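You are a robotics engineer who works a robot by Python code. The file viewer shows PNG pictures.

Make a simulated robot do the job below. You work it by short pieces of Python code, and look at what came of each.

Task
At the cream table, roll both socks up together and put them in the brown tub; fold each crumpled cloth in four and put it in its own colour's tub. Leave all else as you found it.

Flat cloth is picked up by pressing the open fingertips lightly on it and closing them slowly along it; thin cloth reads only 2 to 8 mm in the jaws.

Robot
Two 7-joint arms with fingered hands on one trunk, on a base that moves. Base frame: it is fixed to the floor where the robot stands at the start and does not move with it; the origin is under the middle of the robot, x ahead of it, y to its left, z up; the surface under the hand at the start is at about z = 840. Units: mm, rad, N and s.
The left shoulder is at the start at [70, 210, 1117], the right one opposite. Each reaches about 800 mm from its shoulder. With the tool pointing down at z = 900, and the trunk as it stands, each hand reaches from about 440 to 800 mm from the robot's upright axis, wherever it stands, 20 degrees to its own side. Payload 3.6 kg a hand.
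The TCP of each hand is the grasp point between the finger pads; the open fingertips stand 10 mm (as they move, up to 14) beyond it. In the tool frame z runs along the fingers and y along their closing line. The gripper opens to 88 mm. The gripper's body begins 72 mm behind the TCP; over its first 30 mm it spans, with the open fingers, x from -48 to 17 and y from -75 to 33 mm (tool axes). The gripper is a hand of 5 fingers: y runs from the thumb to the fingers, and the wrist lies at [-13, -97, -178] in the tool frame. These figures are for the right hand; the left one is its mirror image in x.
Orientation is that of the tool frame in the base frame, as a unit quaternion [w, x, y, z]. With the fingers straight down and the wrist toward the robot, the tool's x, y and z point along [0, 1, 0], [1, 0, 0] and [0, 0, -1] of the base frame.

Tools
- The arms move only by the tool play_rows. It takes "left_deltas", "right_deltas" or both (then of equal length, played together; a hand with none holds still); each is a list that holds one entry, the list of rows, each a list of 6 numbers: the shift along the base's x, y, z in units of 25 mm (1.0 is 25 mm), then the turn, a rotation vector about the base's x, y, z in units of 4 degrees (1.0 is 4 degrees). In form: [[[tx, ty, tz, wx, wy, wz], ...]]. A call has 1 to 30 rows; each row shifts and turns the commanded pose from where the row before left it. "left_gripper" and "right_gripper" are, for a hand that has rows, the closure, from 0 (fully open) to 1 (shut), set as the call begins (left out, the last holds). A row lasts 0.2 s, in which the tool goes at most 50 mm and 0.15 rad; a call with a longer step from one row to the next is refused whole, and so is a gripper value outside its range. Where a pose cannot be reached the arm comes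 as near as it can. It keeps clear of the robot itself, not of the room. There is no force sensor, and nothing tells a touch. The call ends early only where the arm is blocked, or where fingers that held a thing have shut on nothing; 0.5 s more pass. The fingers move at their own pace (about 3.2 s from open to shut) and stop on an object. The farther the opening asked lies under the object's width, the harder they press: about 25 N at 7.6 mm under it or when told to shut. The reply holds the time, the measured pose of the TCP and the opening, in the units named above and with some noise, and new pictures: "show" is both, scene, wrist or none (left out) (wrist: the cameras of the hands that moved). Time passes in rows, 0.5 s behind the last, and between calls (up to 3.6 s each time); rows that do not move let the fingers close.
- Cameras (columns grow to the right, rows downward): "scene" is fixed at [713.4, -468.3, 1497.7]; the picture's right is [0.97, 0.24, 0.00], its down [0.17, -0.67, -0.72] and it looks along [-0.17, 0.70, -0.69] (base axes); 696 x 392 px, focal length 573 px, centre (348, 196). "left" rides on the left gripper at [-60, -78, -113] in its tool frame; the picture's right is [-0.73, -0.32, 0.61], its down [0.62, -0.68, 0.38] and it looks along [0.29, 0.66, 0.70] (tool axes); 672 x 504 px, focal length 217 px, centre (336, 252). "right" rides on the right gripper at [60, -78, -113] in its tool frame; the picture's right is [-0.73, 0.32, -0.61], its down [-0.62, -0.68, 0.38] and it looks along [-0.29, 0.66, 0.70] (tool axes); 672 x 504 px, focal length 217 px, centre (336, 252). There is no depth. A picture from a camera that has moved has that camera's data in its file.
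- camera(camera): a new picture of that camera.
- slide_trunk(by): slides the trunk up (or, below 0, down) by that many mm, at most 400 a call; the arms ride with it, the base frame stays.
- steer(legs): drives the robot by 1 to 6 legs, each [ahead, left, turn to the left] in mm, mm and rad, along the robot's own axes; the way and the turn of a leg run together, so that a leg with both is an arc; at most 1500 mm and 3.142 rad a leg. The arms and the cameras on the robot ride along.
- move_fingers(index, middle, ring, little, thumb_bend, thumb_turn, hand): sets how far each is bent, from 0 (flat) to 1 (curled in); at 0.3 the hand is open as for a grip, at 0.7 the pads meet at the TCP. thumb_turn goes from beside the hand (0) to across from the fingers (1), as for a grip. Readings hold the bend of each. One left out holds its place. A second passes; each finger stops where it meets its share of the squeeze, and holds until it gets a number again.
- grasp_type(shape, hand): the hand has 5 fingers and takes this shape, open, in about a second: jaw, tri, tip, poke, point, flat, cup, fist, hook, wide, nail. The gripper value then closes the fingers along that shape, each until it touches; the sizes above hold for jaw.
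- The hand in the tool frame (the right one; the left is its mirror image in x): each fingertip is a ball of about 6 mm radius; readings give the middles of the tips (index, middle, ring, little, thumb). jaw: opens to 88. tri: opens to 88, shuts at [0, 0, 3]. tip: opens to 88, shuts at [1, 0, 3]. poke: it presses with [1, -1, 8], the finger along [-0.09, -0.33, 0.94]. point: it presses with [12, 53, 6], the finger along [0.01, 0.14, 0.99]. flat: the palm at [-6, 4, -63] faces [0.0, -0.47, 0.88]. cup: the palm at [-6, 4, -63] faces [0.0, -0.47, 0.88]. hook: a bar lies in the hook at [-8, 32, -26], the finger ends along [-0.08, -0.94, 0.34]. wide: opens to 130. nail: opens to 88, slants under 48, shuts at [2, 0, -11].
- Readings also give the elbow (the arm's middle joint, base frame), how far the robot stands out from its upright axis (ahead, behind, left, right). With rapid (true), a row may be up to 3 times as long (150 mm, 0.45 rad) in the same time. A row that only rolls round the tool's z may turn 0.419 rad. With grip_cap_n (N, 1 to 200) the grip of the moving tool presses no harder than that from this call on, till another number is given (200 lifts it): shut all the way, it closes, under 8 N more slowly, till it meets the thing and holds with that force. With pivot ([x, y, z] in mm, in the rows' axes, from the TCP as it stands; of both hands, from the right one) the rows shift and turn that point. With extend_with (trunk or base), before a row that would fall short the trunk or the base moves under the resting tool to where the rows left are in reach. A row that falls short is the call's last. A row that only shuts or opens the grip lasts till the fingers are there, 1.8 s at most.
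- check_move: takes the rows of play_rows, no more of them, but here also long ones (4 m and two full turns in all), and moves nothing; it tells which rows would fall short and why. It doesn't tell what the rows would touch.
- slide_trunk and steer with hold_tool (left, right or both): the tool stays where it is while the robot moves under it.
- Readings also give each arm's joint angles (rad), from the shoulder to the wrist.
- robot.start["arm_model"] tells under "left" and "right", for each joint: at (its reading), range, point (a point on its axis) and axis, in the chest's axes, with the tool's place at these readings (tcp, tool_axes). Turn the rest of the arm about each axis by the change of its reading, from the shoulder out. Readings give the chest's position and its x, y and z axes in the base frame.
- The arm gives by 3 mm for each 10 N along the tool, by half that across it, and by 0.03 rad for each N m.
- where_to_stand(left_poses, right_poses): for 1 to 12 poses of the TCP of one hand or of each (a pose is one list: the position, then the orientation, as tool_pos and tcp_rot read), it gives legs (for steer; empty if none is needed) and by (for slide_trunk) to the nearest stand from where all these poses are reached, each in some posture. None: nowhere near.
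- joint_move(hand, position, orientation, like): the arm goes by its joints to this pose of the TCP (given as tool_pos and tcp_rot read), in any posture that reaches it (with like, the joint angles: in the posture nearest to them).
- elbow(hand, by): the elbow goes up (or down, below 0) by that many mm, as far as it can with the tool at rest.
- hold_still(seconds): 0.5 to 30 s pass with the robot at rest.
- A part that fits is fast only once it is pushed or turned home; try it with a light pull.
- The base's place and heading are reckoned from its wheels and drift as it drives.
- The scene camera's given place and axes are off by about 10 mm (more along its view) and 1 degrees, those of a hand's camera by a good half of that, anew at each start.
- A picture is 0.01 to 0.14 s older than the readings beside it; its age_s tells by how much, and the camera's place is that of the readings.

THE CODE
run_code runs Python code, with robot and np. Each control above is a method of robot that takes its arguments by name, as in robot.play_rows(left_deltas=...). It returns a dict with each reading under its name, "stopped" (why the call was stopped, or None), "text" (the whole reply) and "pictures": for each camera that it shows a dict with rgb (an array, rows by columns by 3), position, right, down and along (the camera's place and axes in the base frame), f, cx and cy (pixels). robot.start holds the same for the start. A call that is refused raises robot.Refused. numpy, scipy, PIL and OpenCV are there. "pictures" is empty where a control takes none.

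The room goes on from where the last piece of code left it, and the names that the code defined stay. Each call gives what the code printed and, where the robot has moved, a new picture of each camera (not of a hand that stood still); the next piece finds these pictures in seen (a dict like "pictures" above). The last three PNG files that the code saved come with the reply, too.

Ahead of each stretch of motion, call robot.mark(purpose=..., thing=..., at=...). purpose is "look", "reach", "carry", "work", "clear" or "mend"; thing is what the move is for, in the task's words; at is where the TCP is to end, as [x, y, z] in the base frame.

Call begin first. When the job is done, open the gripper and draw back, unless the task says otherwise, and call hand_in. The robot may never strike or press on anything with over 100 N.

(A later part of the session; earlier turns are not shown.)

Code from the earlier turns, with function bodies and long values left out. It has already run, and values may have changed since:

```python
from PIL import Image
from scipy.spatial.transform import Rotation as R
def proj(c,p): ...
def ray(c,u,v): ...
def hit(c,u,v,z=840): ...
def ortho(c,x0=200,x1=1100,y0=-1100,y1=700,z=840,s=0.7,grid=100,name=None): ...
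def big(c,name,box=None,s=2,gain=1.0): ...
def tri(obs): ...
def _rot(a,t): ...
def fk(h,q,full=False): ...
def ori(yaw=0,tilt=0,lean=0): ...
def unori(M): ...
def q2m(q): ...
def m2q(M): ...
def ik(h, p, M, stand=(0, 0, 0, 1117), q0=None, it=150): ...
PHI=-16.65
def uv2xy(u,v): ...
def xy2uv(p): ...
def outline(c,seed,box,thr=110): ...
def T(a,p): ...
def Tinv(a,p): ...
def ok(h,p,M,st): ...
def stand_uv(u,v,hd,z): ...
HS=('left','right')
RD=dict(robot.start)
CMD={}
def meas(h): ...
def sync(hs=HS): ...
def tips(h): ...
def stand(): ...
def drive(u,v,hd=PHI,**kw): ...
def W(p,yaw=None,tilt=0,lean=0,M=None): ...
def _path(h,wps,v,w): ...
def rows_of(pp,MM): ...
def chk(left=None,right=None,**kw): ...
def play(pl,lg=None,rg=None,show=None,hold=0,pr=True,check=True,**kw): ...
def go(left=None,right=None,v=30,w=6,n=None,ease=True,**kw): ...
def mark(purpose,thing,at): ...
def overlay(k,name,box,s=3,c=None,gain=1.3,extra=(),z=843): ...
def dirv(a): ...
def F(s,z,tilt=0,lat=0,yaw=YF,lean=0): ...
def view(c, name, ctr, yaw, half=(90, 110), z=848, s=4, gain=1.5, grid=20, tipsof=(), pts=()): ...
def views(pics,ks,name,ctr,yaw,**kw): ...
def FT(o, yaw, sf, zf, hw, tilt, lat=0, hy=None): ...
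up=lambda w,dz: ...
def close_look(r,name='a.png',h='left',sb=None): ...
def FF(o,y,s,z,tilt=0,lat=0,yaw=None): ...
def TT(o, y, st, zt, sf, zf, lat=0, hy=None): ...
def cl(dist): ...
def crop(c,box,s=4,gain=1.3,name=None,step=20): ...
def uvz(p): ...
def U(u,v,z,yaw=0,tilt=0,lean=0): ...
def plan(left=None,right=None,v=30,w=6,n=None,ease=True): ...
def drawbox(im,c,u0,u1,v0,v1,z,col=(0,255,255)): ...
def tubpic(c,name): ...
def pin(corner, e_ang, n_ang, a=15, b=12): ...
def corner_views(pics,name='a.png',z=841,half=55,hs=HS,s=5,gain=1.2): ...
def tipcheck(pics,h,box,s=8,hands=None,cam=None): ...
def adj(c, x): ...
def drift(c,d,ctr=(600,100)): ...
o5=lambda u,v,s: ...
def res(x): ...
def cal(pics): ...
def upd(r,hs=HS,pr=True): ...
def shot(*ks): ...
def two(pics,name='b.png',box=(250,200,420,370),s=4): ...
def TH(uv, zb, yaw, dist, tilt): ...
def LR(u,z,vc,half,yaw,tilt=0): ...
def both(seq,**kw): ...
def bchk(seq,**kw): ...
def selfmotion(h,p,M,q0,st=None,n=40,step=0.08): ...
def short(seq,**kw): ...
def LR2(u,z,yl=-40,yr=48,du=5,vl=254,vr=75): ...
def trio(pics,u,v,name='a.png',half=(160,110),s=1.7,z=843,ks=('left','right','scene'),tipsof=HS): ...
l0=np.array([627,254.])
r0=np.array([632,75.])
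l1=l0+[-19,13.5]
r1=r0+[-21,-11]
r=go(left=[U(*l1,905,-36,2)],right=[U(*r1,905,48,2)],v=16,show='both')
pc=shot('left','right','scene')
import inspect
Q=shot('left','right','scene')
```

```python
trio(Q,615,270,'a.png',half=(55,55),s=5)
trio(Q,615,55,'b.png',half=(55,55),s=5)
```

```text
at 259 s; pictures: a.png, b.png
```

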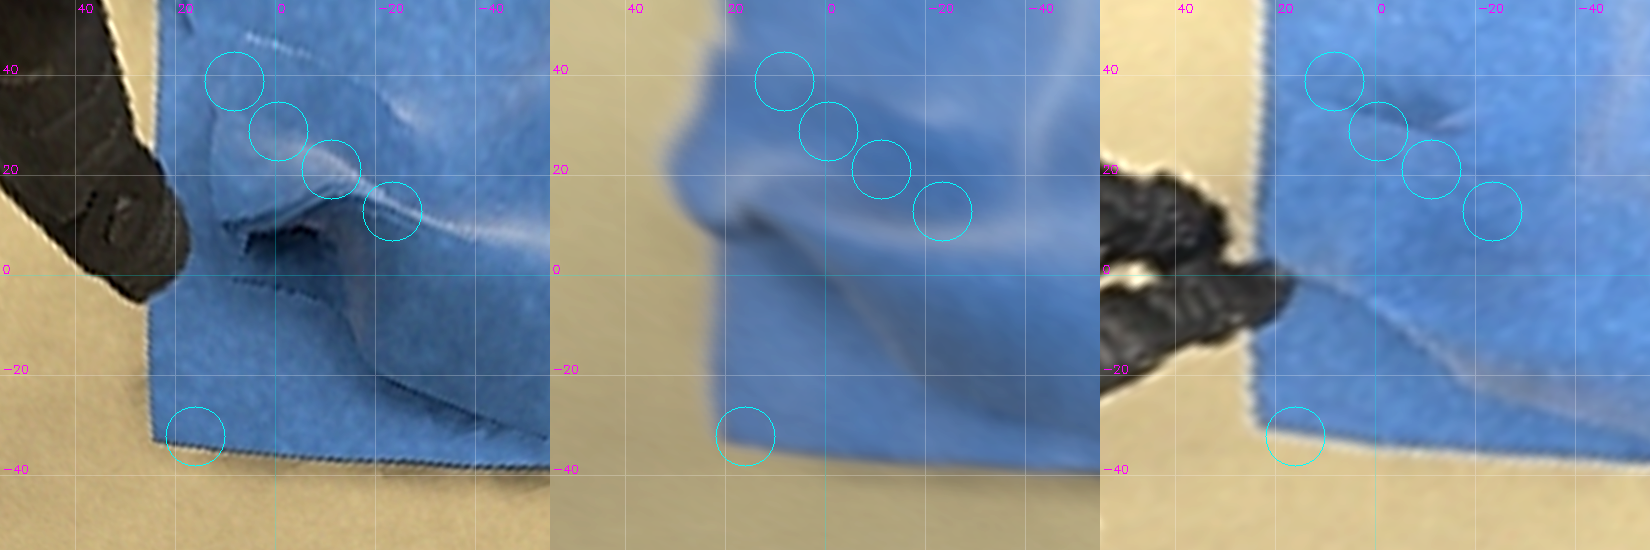

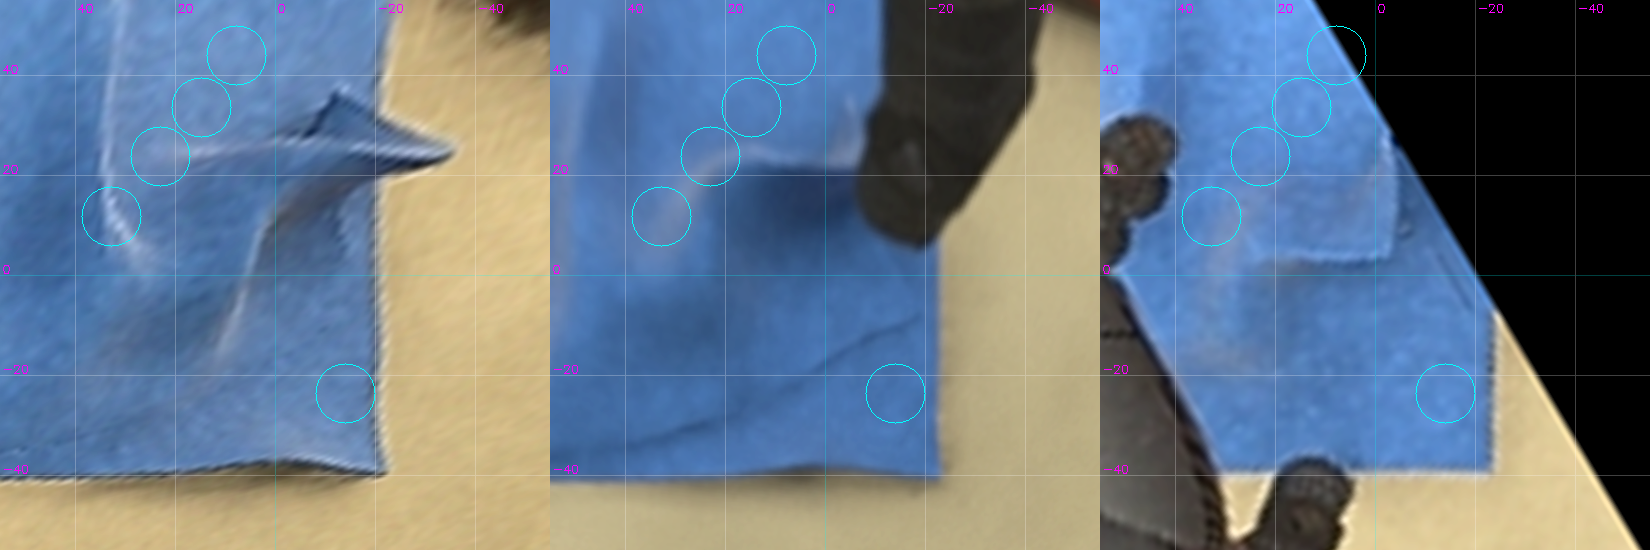

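```python
st=stand();print(st)
qn=[1.8,0.45,-2.1,1.7,1.6,-0.6,0.5]
for cz in (1117,1050,1000):
  for nm,w in [('smooth',U(640,50,851,15)),('pinch',U(642,164,849,90)),('lift',U(620,100,1020,60))]:
    q,e,m,j,el=ik('right',*w,(st[0],st[1],st[2],cz),q0=qn)
    print(cz,nm,q.round(2),round(e,1),round(m,2),j,uvz(el))
```

```text
(87.7, 155.3, np.float64(-16.501184499767707), 1116.2)
1117 smooth [ 1.44  0.68 -1.67  1.64  0.95 -0.94  0.92] 0.0 0.47 6 [ 361. -207. 1083.]
1117 pinch [ 1.39  0.27 -1.53  0.92  2.   -1.1  -1.08] 0.0 0.32 6 [ 406.  -88. 1063.]
1117 lift [ 1.78  0.62 -1.64  1.48  1.87 -1.01 -0.22] 0.0 0.4 6 [ 368. -191. 1172.]
1050 smooth [ 1.66  0.7  -1.76  1.68  1.13 -0.98  0.9 ] 0.0 0.44 6 [ 361. -210. 1068.]
1050 pinch [ 1.53  0.29 -1.59  0.98  2.09 -1.14 -1.01] 0.0 0.27 6 [ 409.  -96. 1039.]
1050 lift [ 1.94  0.58 -1.68  1.39  2.02 -1.09 -0.26] 0.0 0.32 6 [ 362. -180. 1146.]
1000 smooth [ 1.81  0.69 -1.81  1.68  1.27 -1.    0.86] 0.0 0.41 6 [ 357. -209. 1054.]
1000 pinch [ 1.64  0.29 -1.62  0.98  2.17 -1.19 -0.98] 0.0 0.22 6 [ 409.  -96. 1020.]
1000 lift [ 2.05  0.53 -1.71  1.28  2.12 -1.17 -0.3 ] 0.0 0.25 6 [ 357. -166. 1125.]
at 259 s; pictures: none, as the robot has not moved
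```

```python
def jpath(h,q0,q1,n=9,st=None):
    st=st or stand();Rz=R.from_euler('z',st[2],degrees=True).as_matrix()
    for s in np.linspace(0,1,n):
        q=np.array(q0)*(1-s)+np.array(q1)*s;p,M=fk(h,q);p=Rz@(p+[3,0,0])+[st[0],st[1],st[3]];M=Rz@M
        T=p+np.array(RD[h+'_fingertips'])@M.T
        print(round(s,2),uvz(p),(unori(M)-[PHI,0,0]).round(),'tipz',(T[:,2].min()-6).round())
w=TH((612,44),885,12,58,0);print(uvz(w[0]))
q1,e,m,j,el=ik('right',*w,stand(),q0=qn);print(q1.round(2),uvz(el))
jpath('right',RD['right_joint angles'],q1)
sm=selfmotion('right',*w,q1);print(sm[::4].round(2))
```

```text
[640.  50. 894.]
[ 1.61  0.68 -1.76  1.67  1.05 -0.98  0.99] [ 364. -207. 1121.]
0.0 [608.  63. 909.] [48.  2. -0.] tipz 899.0
0.12 [622. 108. 929.] [48. 14.  3.] tipz 913.0
0.25 [643. 134. 951.] [44. 24.  5.] tipz 930.0
0.38 [666. 140. 968.] [37. 31.  6.] tipz 944.0
0.5 [686. 129. 974.] [28. 33.  6.] tipz 949.0
0.62 [697. 109. 965.] [20. 30.  6.] tipz 942.0
0.75 [695.  85. 945.] [14. 23.  4.] tipz 924.0
0.88 [675.  64. 919.] [11. 13.  1.] tipz 903.0
1.0 [640.  50. 894.] [12. -0.  0.] tipz 884.0
[[ 6.50000e-01 -2.60000e-01  8.00000e-02  1.67000e+00 -1.40000e-01
  -1.68000e+00 -2.60000e-01  8.97960e+02]
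 [ 6.50000e-01 -1.00000e-01 -7.00000e-02  1.67000e+00  3.00000e-02
  -1.69000e+00 -9.00000e-02  8.91600e+02]
 [ 6.70000e-01  6.00000e-02 -2.20000e-01  1.67000e+00  1.90000e-01
  -1.67000e+00  8.00000e-02  8.94870e+02]
 [ 7.20000e-01  2.10000e-01 -3.80000e-01  1.67000e+00  3.40000e-01
  -1.63000e+00  2.40000e-01  9.07630e+02]
 [ 7.90000e-01  3.50000e-01 -5.50000e-01  1.67000e+00  4.90000e-01
  -1.56000e+00  3.90000e-01  9.28980e+02]
 [ 8.90000e-01  4.70000e-01 -7.30000e-01  1.67000e+00  6.20000e-01
  -1.48000e+00  5.20000e-01  9.57120e+02]
 [ 1.02000e+00  5.70000e-01 -9.40000e-01  1.67000e+00  7.30000e-01
  -1.38000e+00  6.40000e-01  9.89570e+02]
 [ 1.16000e+00  6.40000e-01 -1.15000e+00  1.67000e+00  8.30000e-01
  -1.28000e+00  7.50000e-01  1.02401e+03]
 [ 1.32000e+00  6.80000e-01 -1.37000e+00  1.67000e+00  9.20000e-01
  -1.17000e+00  8.40000e-01  1.05901e+03]
 [ 1.48000e+00  6.90000e-01 -1.59000e+00  1.67000e+00  9.90000e-01
  -1.07000e+00  9.30000e-01  1.09412e+03]
 [ 1.65000e+00  6.80000e-01 -1.82000e+00  1.67000e+00  1.06000e+00
  -9.50000e-01  1.01000e+00  1.12938e+03]
 [ 1.80000e+00  6.30000e-01 -2.04000e+00  1.67000e+00  1.13000e+00
  -8.30000e-01  1.09000e+00  1.16485e+03]
 [ 1.94000e+00  5.50000e-01 -2.25000e+00  1.67000e+00  1.20000e+00
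  -6.90000e-01  1.18000e+00  1.19996e+03]
 [ 2.07000e+00  4.40000e-01 -2.46000e+00  1.67000e+00  1.26000e+00
  -5.40000e-01  1.27000e+00  1.23305e+03]
 [ 2.16000e+00  3.10000e-01 -2.65000e+00  1.67000e+00  1.30000e+00
  -3.80000e-01  1.38000e+00  1.26135e+03]
 [ 2.23000e+00  1.70000e-01 -2.81000e+00  1.67000e+00  1.30000e+00
  -2.20000e-01  1.53000e+00  1.28126e+03]
 [ 2.26000e+00  6.00000e-02 -2.92000e+00  1.67000e+00  1.18000e+00
  -1.10000e-01  1.74000e+00  1.28971e+03]
 [ 2.27000e+00  2.00000e-02 -2.96000e+00  1.67000e+00  9.90000e-01
  -7.00000e-02  1.98000e+00  1.29194e+03]
 [ 2.27000e+00 -0.00000e+00 -2.98000e+00  1.67000e+00  7.70000e-01
  -5.00000e-02  2.22000e+00  1.29275e+03]
 [ 2.27000e+00 -2.00000e-02 -2.99000e+00  1.67000e+00  5.50000e-01
  -4.00000e-02  2.45000e+00  1.29318e+03]]
at 259 s; pictures: none, as the robot has not moved
```

```python
w=TH((612,44),872,20,59,0)
q1,e,m,j,el=ik('right',*w,stand(),q0=qn)
wl=TH((613,269),841.6,-30,59,0);wr=TH((612,44),841.6,20,59,0)
mark('reach','blue cloth',wr[0])
r=robot.joint_move(hand='right',position=w[0].tolist(),orientation=list(map(float,m2q(w[1]))),like=q1.tolist());upd(r);sync(['right']);print(RD['right_joint angles'])
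r=go(left=[TH((612,270),866,-30,59,0)],right=[TH((612,44),858,20,59,0)],show='wrist')
corner_views(r['pictures'],z=843);two(r['pictures'])
print(uvz(tips('left')[4]),uvz(tips('right')[4]))
```

```text
t=261.3 left p=[658.4  82.7 905. ] err=[-0.8  0.6  0. ] ori=[-52.7   2.   -0.1] w=46.1 tipz=[897.  896.9 899.5 909.8 896.1]
t=261.3 right p=[ 628.5 -131.6  880.3] err=[ 24.8 -17.9 -24.7] ori=[ 3.5 -0.2  0.1] w=47.2 tipz=[870.5 870.8 873.8 884.  871.4]
[1.473, 0.712, -1.614, 1.667, 1.054, -0.963, 0.766]
t=262.4 left p=[683.7  62.2 874.8] err=[-0.3  0.3  0.3] ori=[-46.5  -0.1   0. ] w=46.1 tipz=[865.7 865.7 868.3 878.5 867.1]
t=262.4 right p=[ 628.6 -131.8  866.3] err=[ 0.2 -0.3 -0.2] ori=[3.  0.2 0.2] w=47.2 tipz=[856.7 857.  860.  870.2 857.2]
left TCP uv [637.2 255.5]
right TCP uv [640.   53.8]
[611. 271. 873.] [612.  43. 863.]
at 262 s; pictures: scene, right, left, a.png, b.png
```

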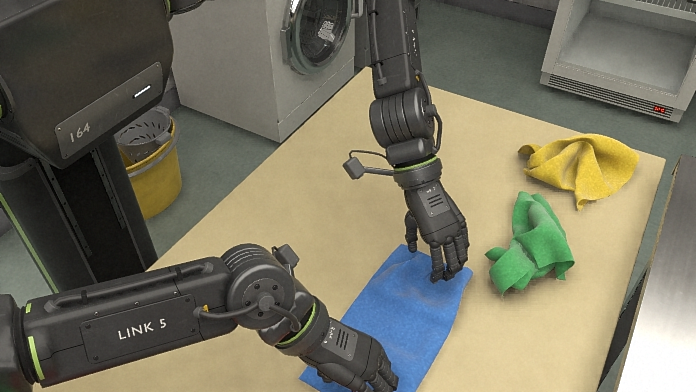

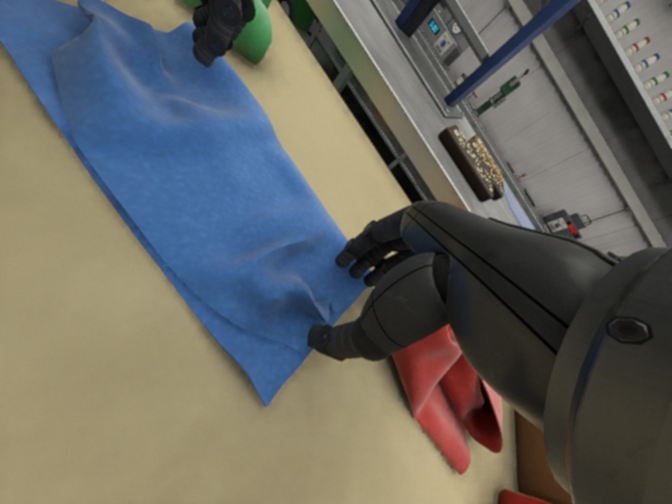

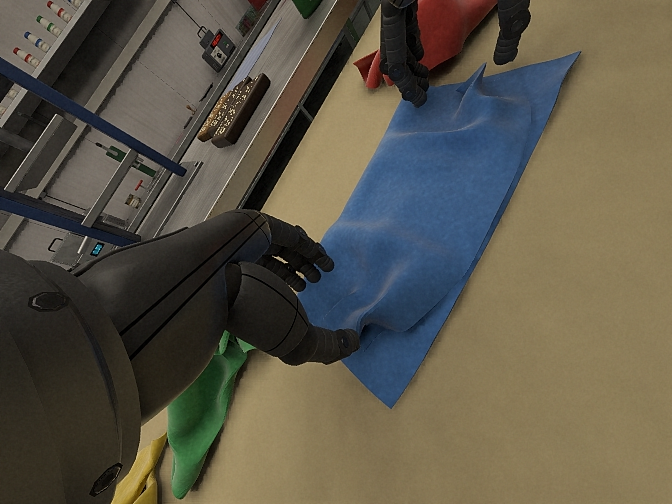

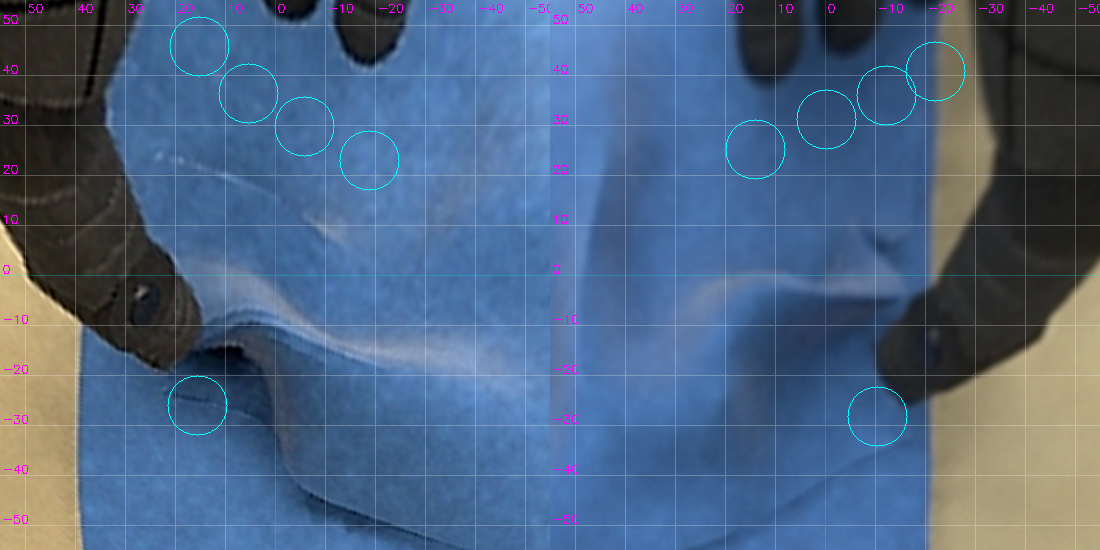

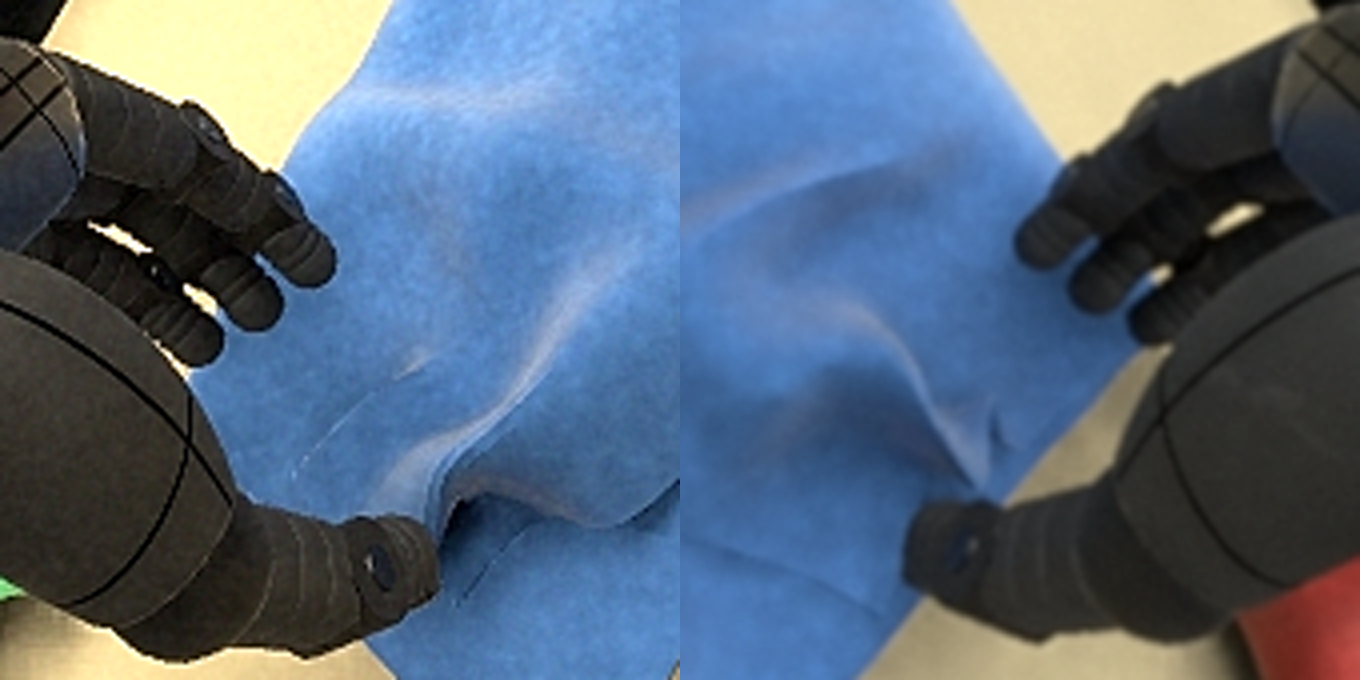

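```python
mark('work','blue cloth',TH((586,284),841,-30,94,0)[0])
r=go(left=[TH((613,269),850,-30,59,0),TH((617,267.5),841.3,-30,59,0)],right=[TH((612,44),848,20,59,0),TH((612,44),841.3,20,59,0)],v=12,show='wrist')
two(r['pictures'],'a.png')
r=go(left=[TH((587,284),840.7,-29,94,0)],right=[TH((583,40),840.7,16,88,0)],n=7,ease=False,lg=cl(94),rg=cl(88),show='wrist')
two(r['pictures'],'b.png',box=(230,180,440,410),s=3)
print(uvz(tips('left')[4]),uvz(tips('right')[4]))
```

```text
t=263.7 left p=[687.4  59.  851.1] err=[-0.6  1.   1.3] ori=[-46.5   0.1  -0. ] w=45.9 tipz=[842.2 842.  844.6 854.8 843.2]
t=263.7 right p=[ 627.9 -131.6  851.7] err=[-0.5 -0.1  1.9] ori=[3.  0.2 0.1] w=47.0 tipz=[842.1 842.4 845.5 855.7 842.6]
t=265.7 left p=[676.9  70.4 851.5] err=[0.3 0.1 2.3] ori=[-45.4   0.1   0.1] w=75.6 tipz=[841.4 842.8 845.9 857.3 840.9]
t=265.7 right p=[ 613.4 -129.8  851.4] err=[-0.6 -0.6  2.2] ori=[-0.9  0.2  0.1] w=68.9 tipz=[842.1 842.3 845.5 857.4 841.5]
[595. 279. 847.] [593.  42. 847.]
at 266 s; pictures: scene, right, left, a.png, b.png
```

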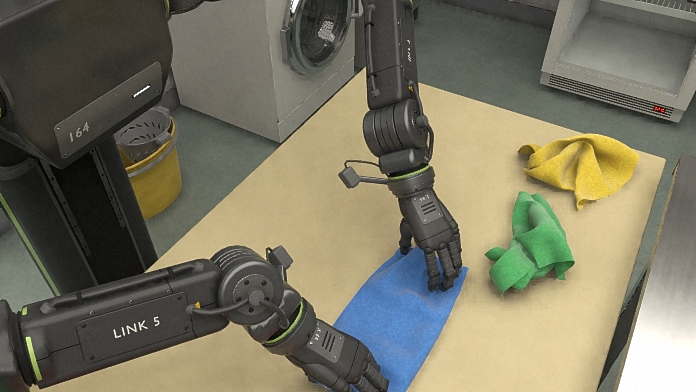

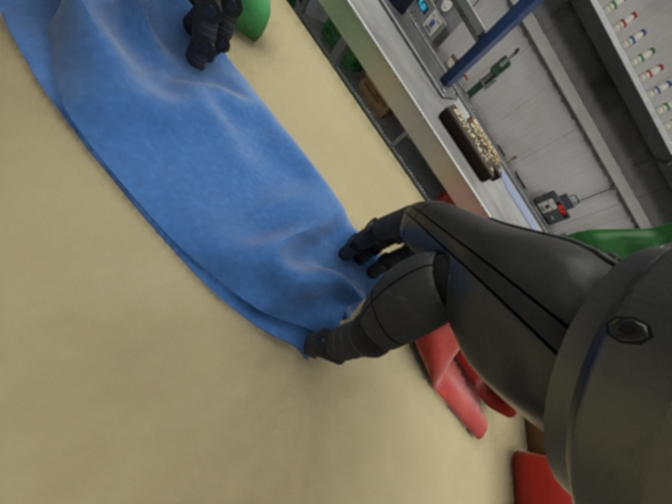

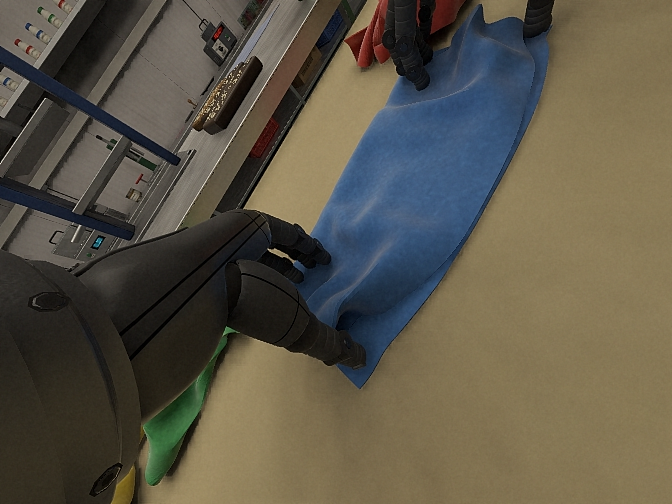

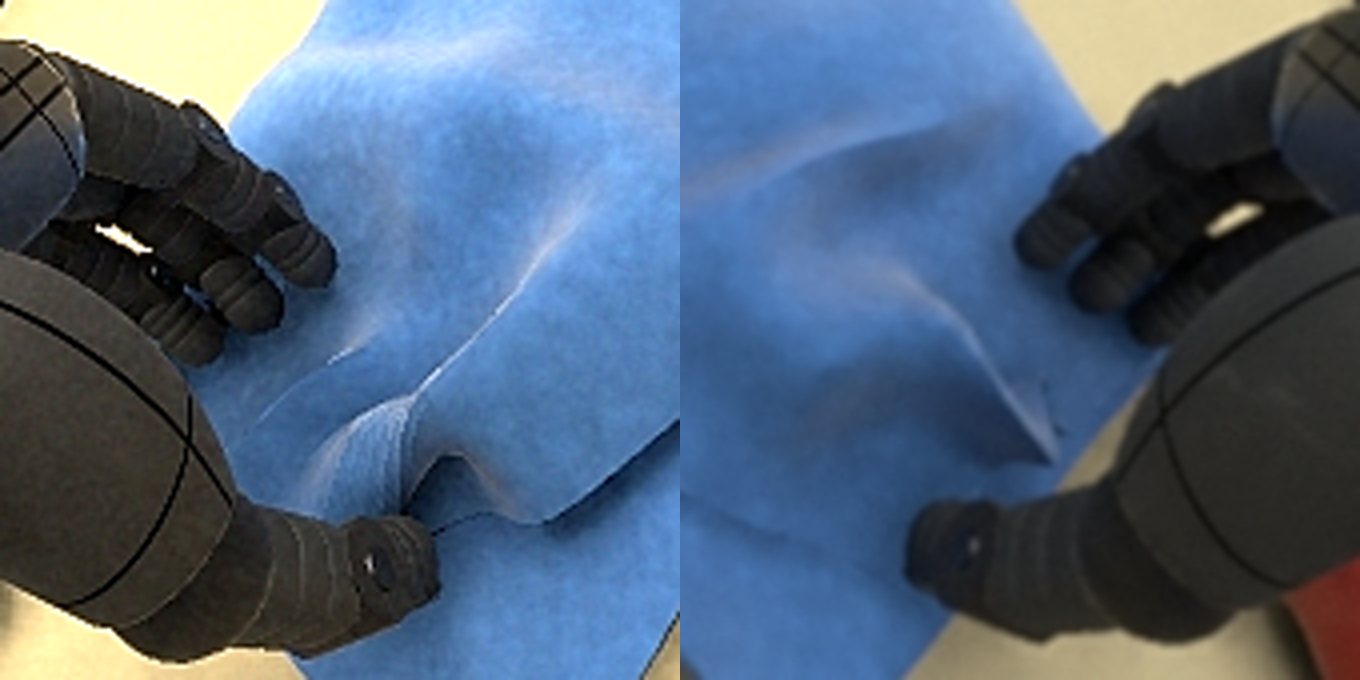

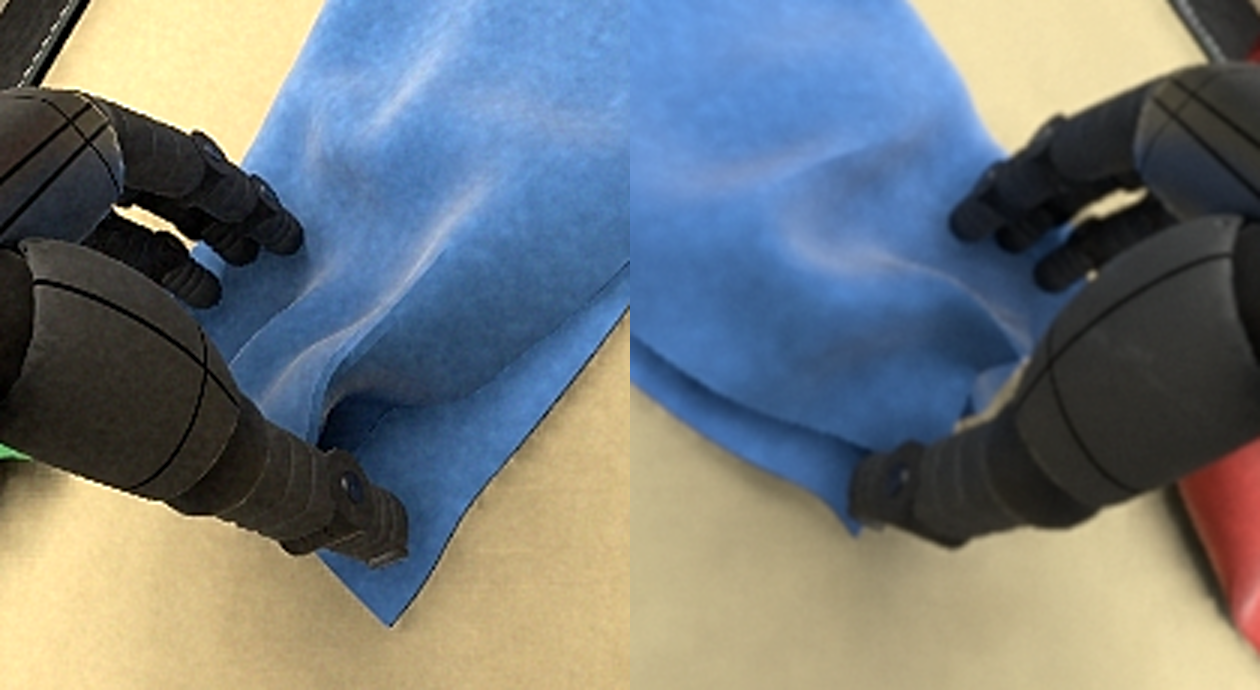

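```python
Q2=shot('left','right','scene')
trio(Q2,640,165,'a.png',half=(200,130),s=1.5)
trio(Q2,615,270,'b.png',half=(55,55),s=5)
trio(Q2,615,55,'c.png',half=(55,55),s=5)
print(RD['left_fingertips'],RD['right_fingertips'],RD['left_bend'],RD['right_bend'])
```

```text
[[-4.7, 37.7, 4.2], [9.2, 45.3, 2.8], [23.2, 37.3, -0.3], [35.9, 39.3, -11.7], [-0.7, -37.7, 4.5]] [[5.1, 36.2, 3.5], [-9.1, 43.9, 3.3], [-22.6, 38.1, 0.0], [-36.5, 39.1, -11.9], [0.1, -33.2, 3.8]] [0.41, 0.35, 0.41, 0.41, 0.33, 0.98] [0.42, 0.35, 0.41, 0.41, 0.4, 0.99]
at 266 s; pictures: a.png, b.png, c.png
```

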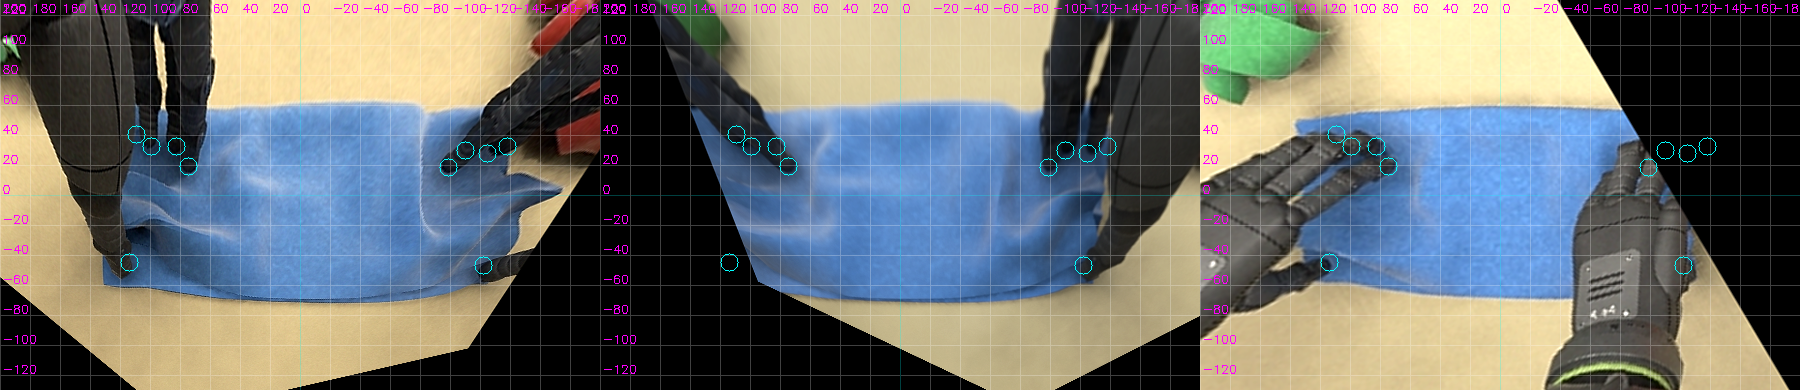

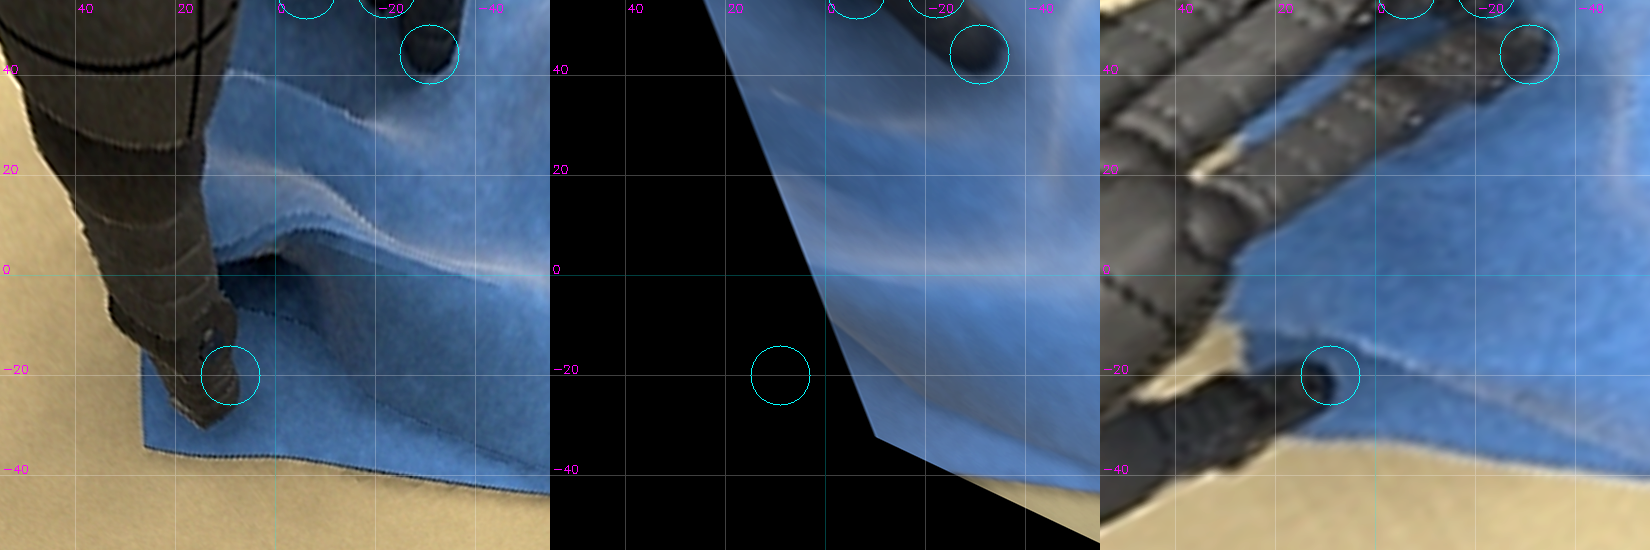

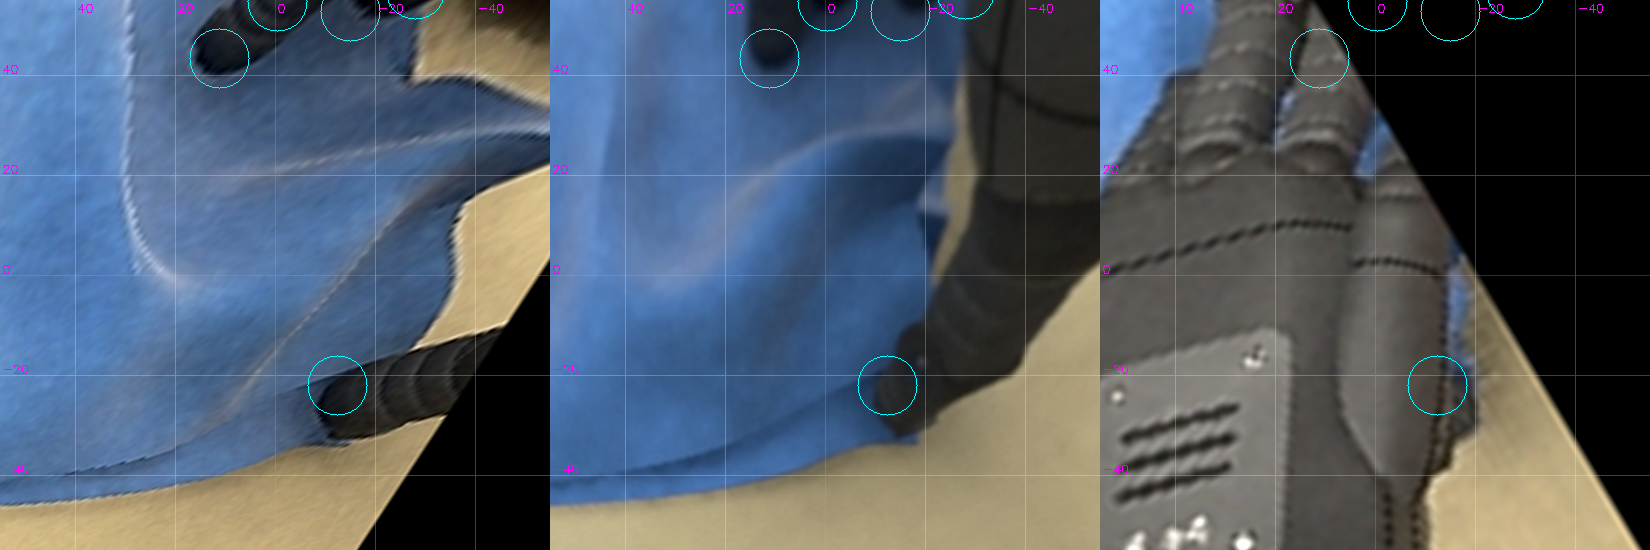

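```python
pl_,pr_=[uvz(meas(h)[0]) for h in HS];print(pl_,pr_)
L=[U(pl_[0],pl_[1],880,-29),U(590,330,925,-35),U(560,400,945,-42)]
Rr=[U(pr_[0],pr_[1],880,18),U(628,115,890,55),U(632,165.5,866,90)]
mark('reach','blue cloth',U(632,165.5,849)[0])
r=go(left=[up(CMD['left'],14)],right=[up(CMD['right'],14)],n=2,ease=False)
r=go(left=L,right=Rr,rg=cl(68),lg=cl(60),show='both',grip_cap_n=25)
print(RD['right_joint angles'],RD['left_joint angles'],RD['right_fingertips'])
Q3=r['pictures'];trio(Q3,640,165,'a.png',half=(200,130),s=1.5)
```

```text
[628. 261. 852.] [625.  51. 851.]
t=267.1 left p=[676.5  70.8 863.6] err=[-0.1  0.5  0.4] ori=[-45.5   0.3   0. ] w=79.7 tipz=[854.6 854.1 857.4 871.9 854.9]
t=267.1 right p=[ 613.6 -129.2  863.4] err=[-0.4  0.   0.2] ori=[-0.9  0.2  0.1] w=73.6 tipz=[855.  854.3 857.6 871.8 855.9]
t=271.4 left p=[651.  223.5 944.9] err=[-0.1  0.7 -0.1] ori=[-58.6   0.1  -0. ] w=47.5 tipz=[936.6 936.7 937.5 949.1 936.2]
t=271.4 right p=[653.5 -22.  866.5] err=[0.6 0.5 0.5] ori=[73.2 -0.   0.1] w=56.2 tipz=[857.1 857.2 860.6 870.3 857.3]
[1.354, 0.323, -1.403, 1.063, 1.861, -1.143, -0.963] [2.005, 1.103, -2.086, 1.918, 1.691, -0.744, 0.03] [[5.2, 33.9, 3.4], [-8.5, 33.9, 3.3], [-22.9, 33.9, -0.2], [-35.1, 33.4, -9.9], [0.3, -34.4, 3.2]]
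at 271 s; pictures: scene, right, left, a.png
```

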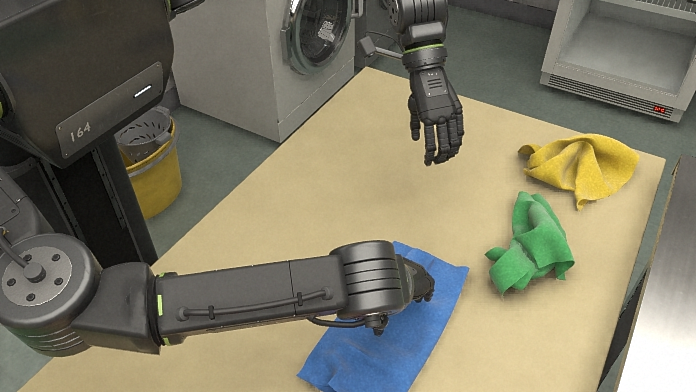

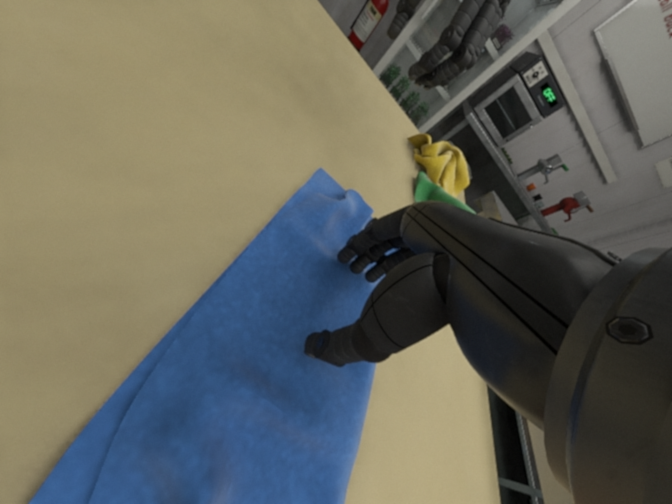

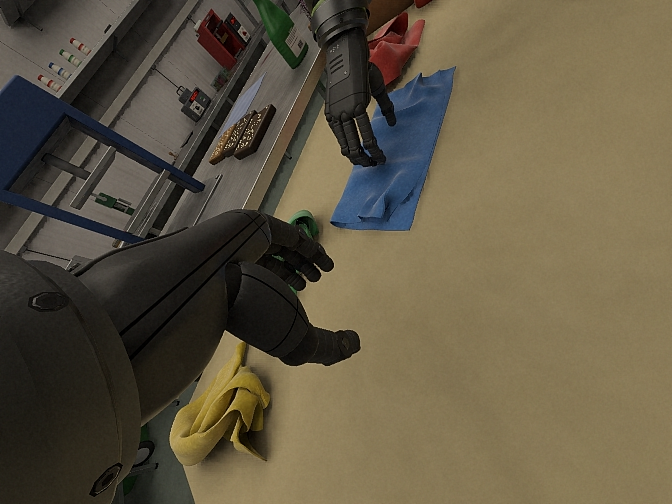

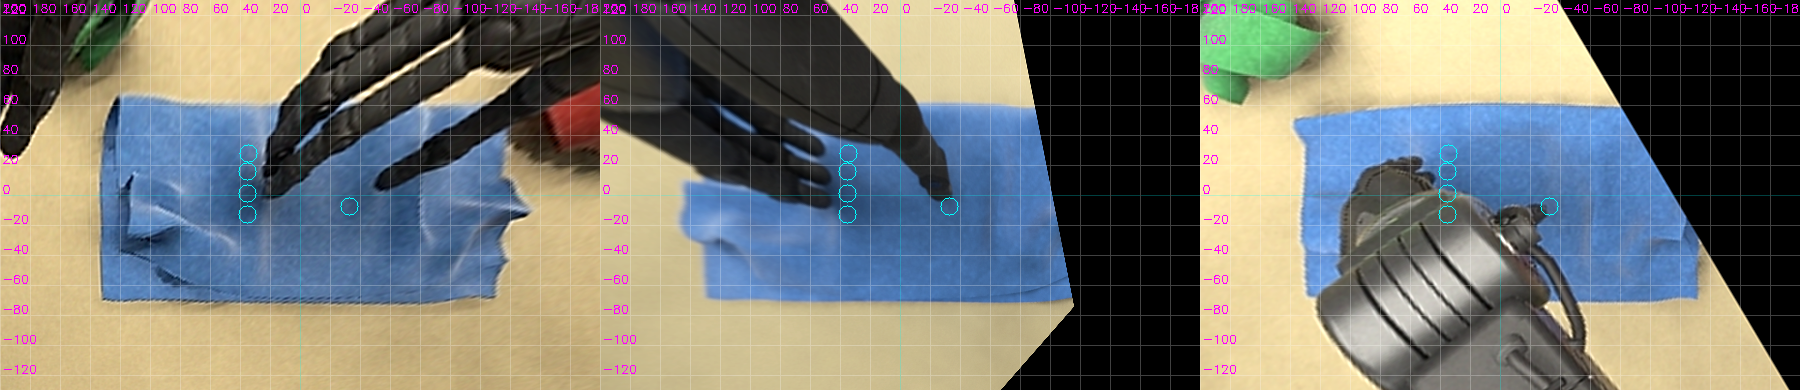

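```python
r=go(right=[U(632,165,848.3,90)],n=3,ease=False)
print(RD['right_fingertips'])
mark('work','blue cloth',U(632,165,980)[0])
r=go(right=[U(632,165,848.3,90)],n=1,hold=9,rg=1,show='wrist',grip_cap_n=25)
print(RD['right_fingertips'],RD['right_bend'])
Q4={**shot('left','scene'),**r['pictures']};trio(Q4,640,165,'a.png',half=(200,130),s=1.5)
Image.fromarray(np.hstack([crop(Q4['left'],(300,50,480,250),s=4,gain=1.8,step=1000),crop(Q4['right'],(230,170,410,370),s=4,gain=1.3,step=1000)])).save('b.png')
```

```text
t=272.4 right p=[653.3 -22.7 851.3] err=[0.5 0.3 3. ] ori=[73.1  0.2 -0.1] w=56.3 tipz=[842.  842.2 845.7 855.4 842.7]
[[5.2, 33.9, 3.4], [-8.5, 33.9, 3.3], [-22.9, 33.9, -0.2], [-35.1, 33.4, -9.9], [-0.4, -35.4, 2.5]]
t=277.2 right p=[653.1 -22.7 852.4] err=[0.3 0.3 4.1] ori=[73.2  0.2  0. ] w=0.0 tipz=[843.3 842.6 846.5 856.9 843.4]
[[4.7, 1.9, 3.1], [-9.8, 2.2, 3.8], [-22.6, -0.7, -0.1], [-35.4, 32.2, -10.4], [0.3, -9.9, 3.0]] [0.7, 0.71, 0.72, 0.48, 0.68, 1.0]
at 277 s; pictures: scene, right, a.png, b.png
```

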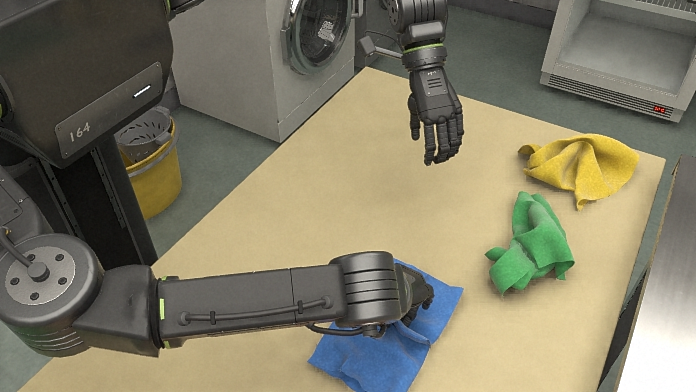

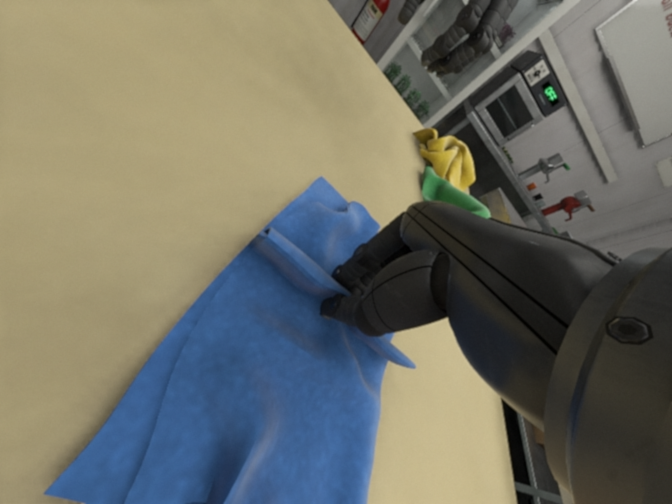

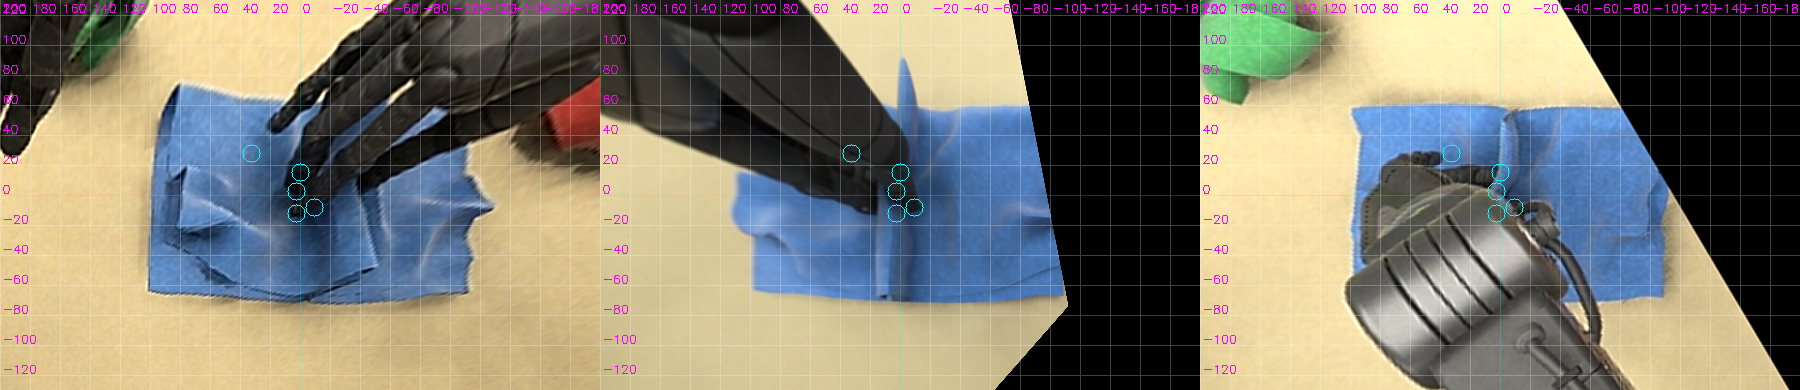

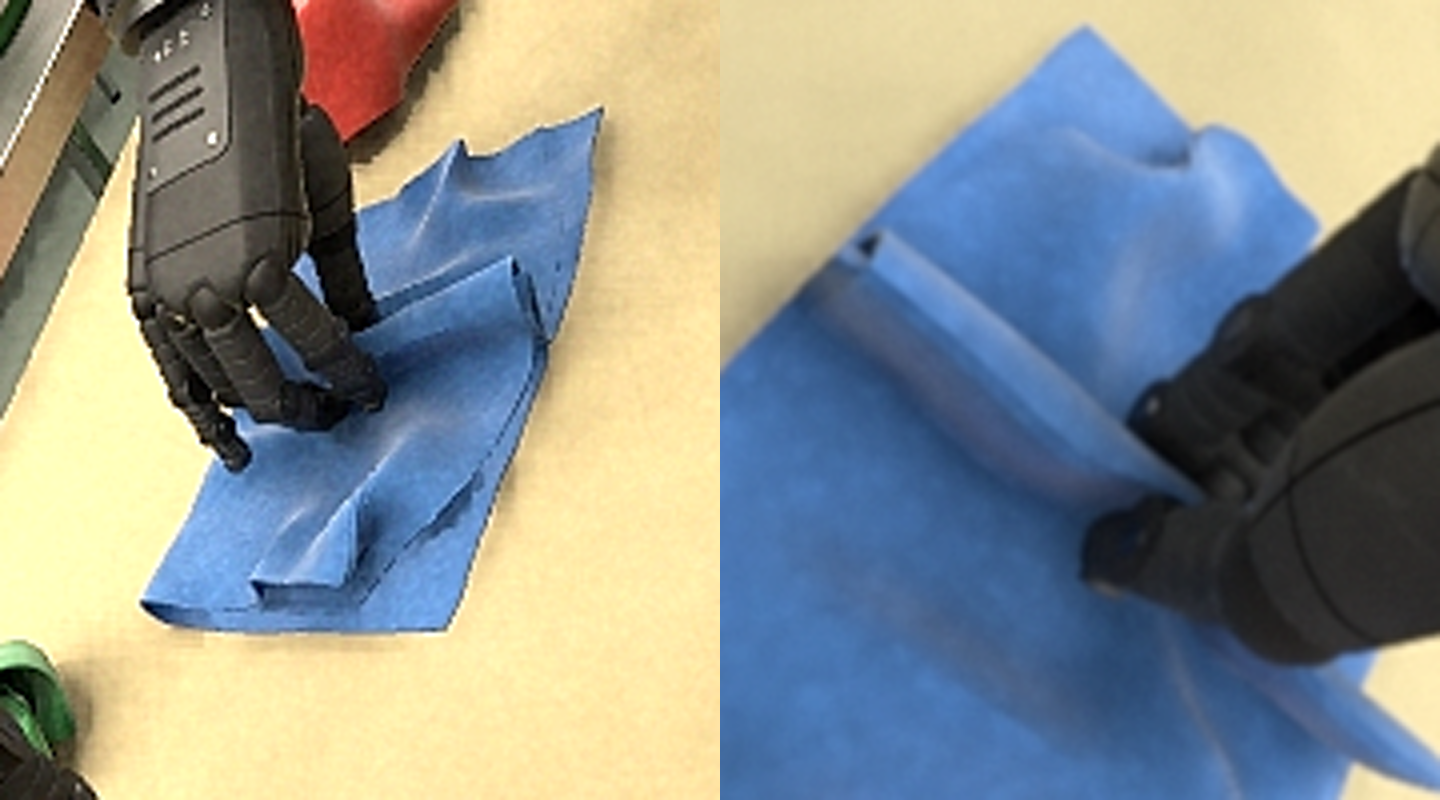

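```python
r=go(right=[U(632,165,925,90)],v=16,show='wrist')
print(RD['right_fingertips'])
Q5={**shot('left','scene'),**r['pictures']}
Image.fromarray(np.hstack([crop(Q5['left'],(280,0,480,220),s=3.5,gain=1.8,step=1000),crop(Q5['right'],(200,200,420,420),s=3.5,gain=1.3,step=1000)])).save('b.png')
```

```text
t=280.0 right p=[652.8 -23.5 924.8] err=[ 0.  -0.5 -0.2] ori=[73.2  0.1  0.1] w=0.0 tipz=[914.4 915.  918.8 929.2 916.7]
[[4.8, 3.3, 4.4], [-9.8, 2.2, 3.8], [-22.6, -0.7, -0.1], [-35.4, 32.2, -10.4], [-0.3, -7.5, 2.1]]
at 280 s; pictures: scene, right, b.png
```

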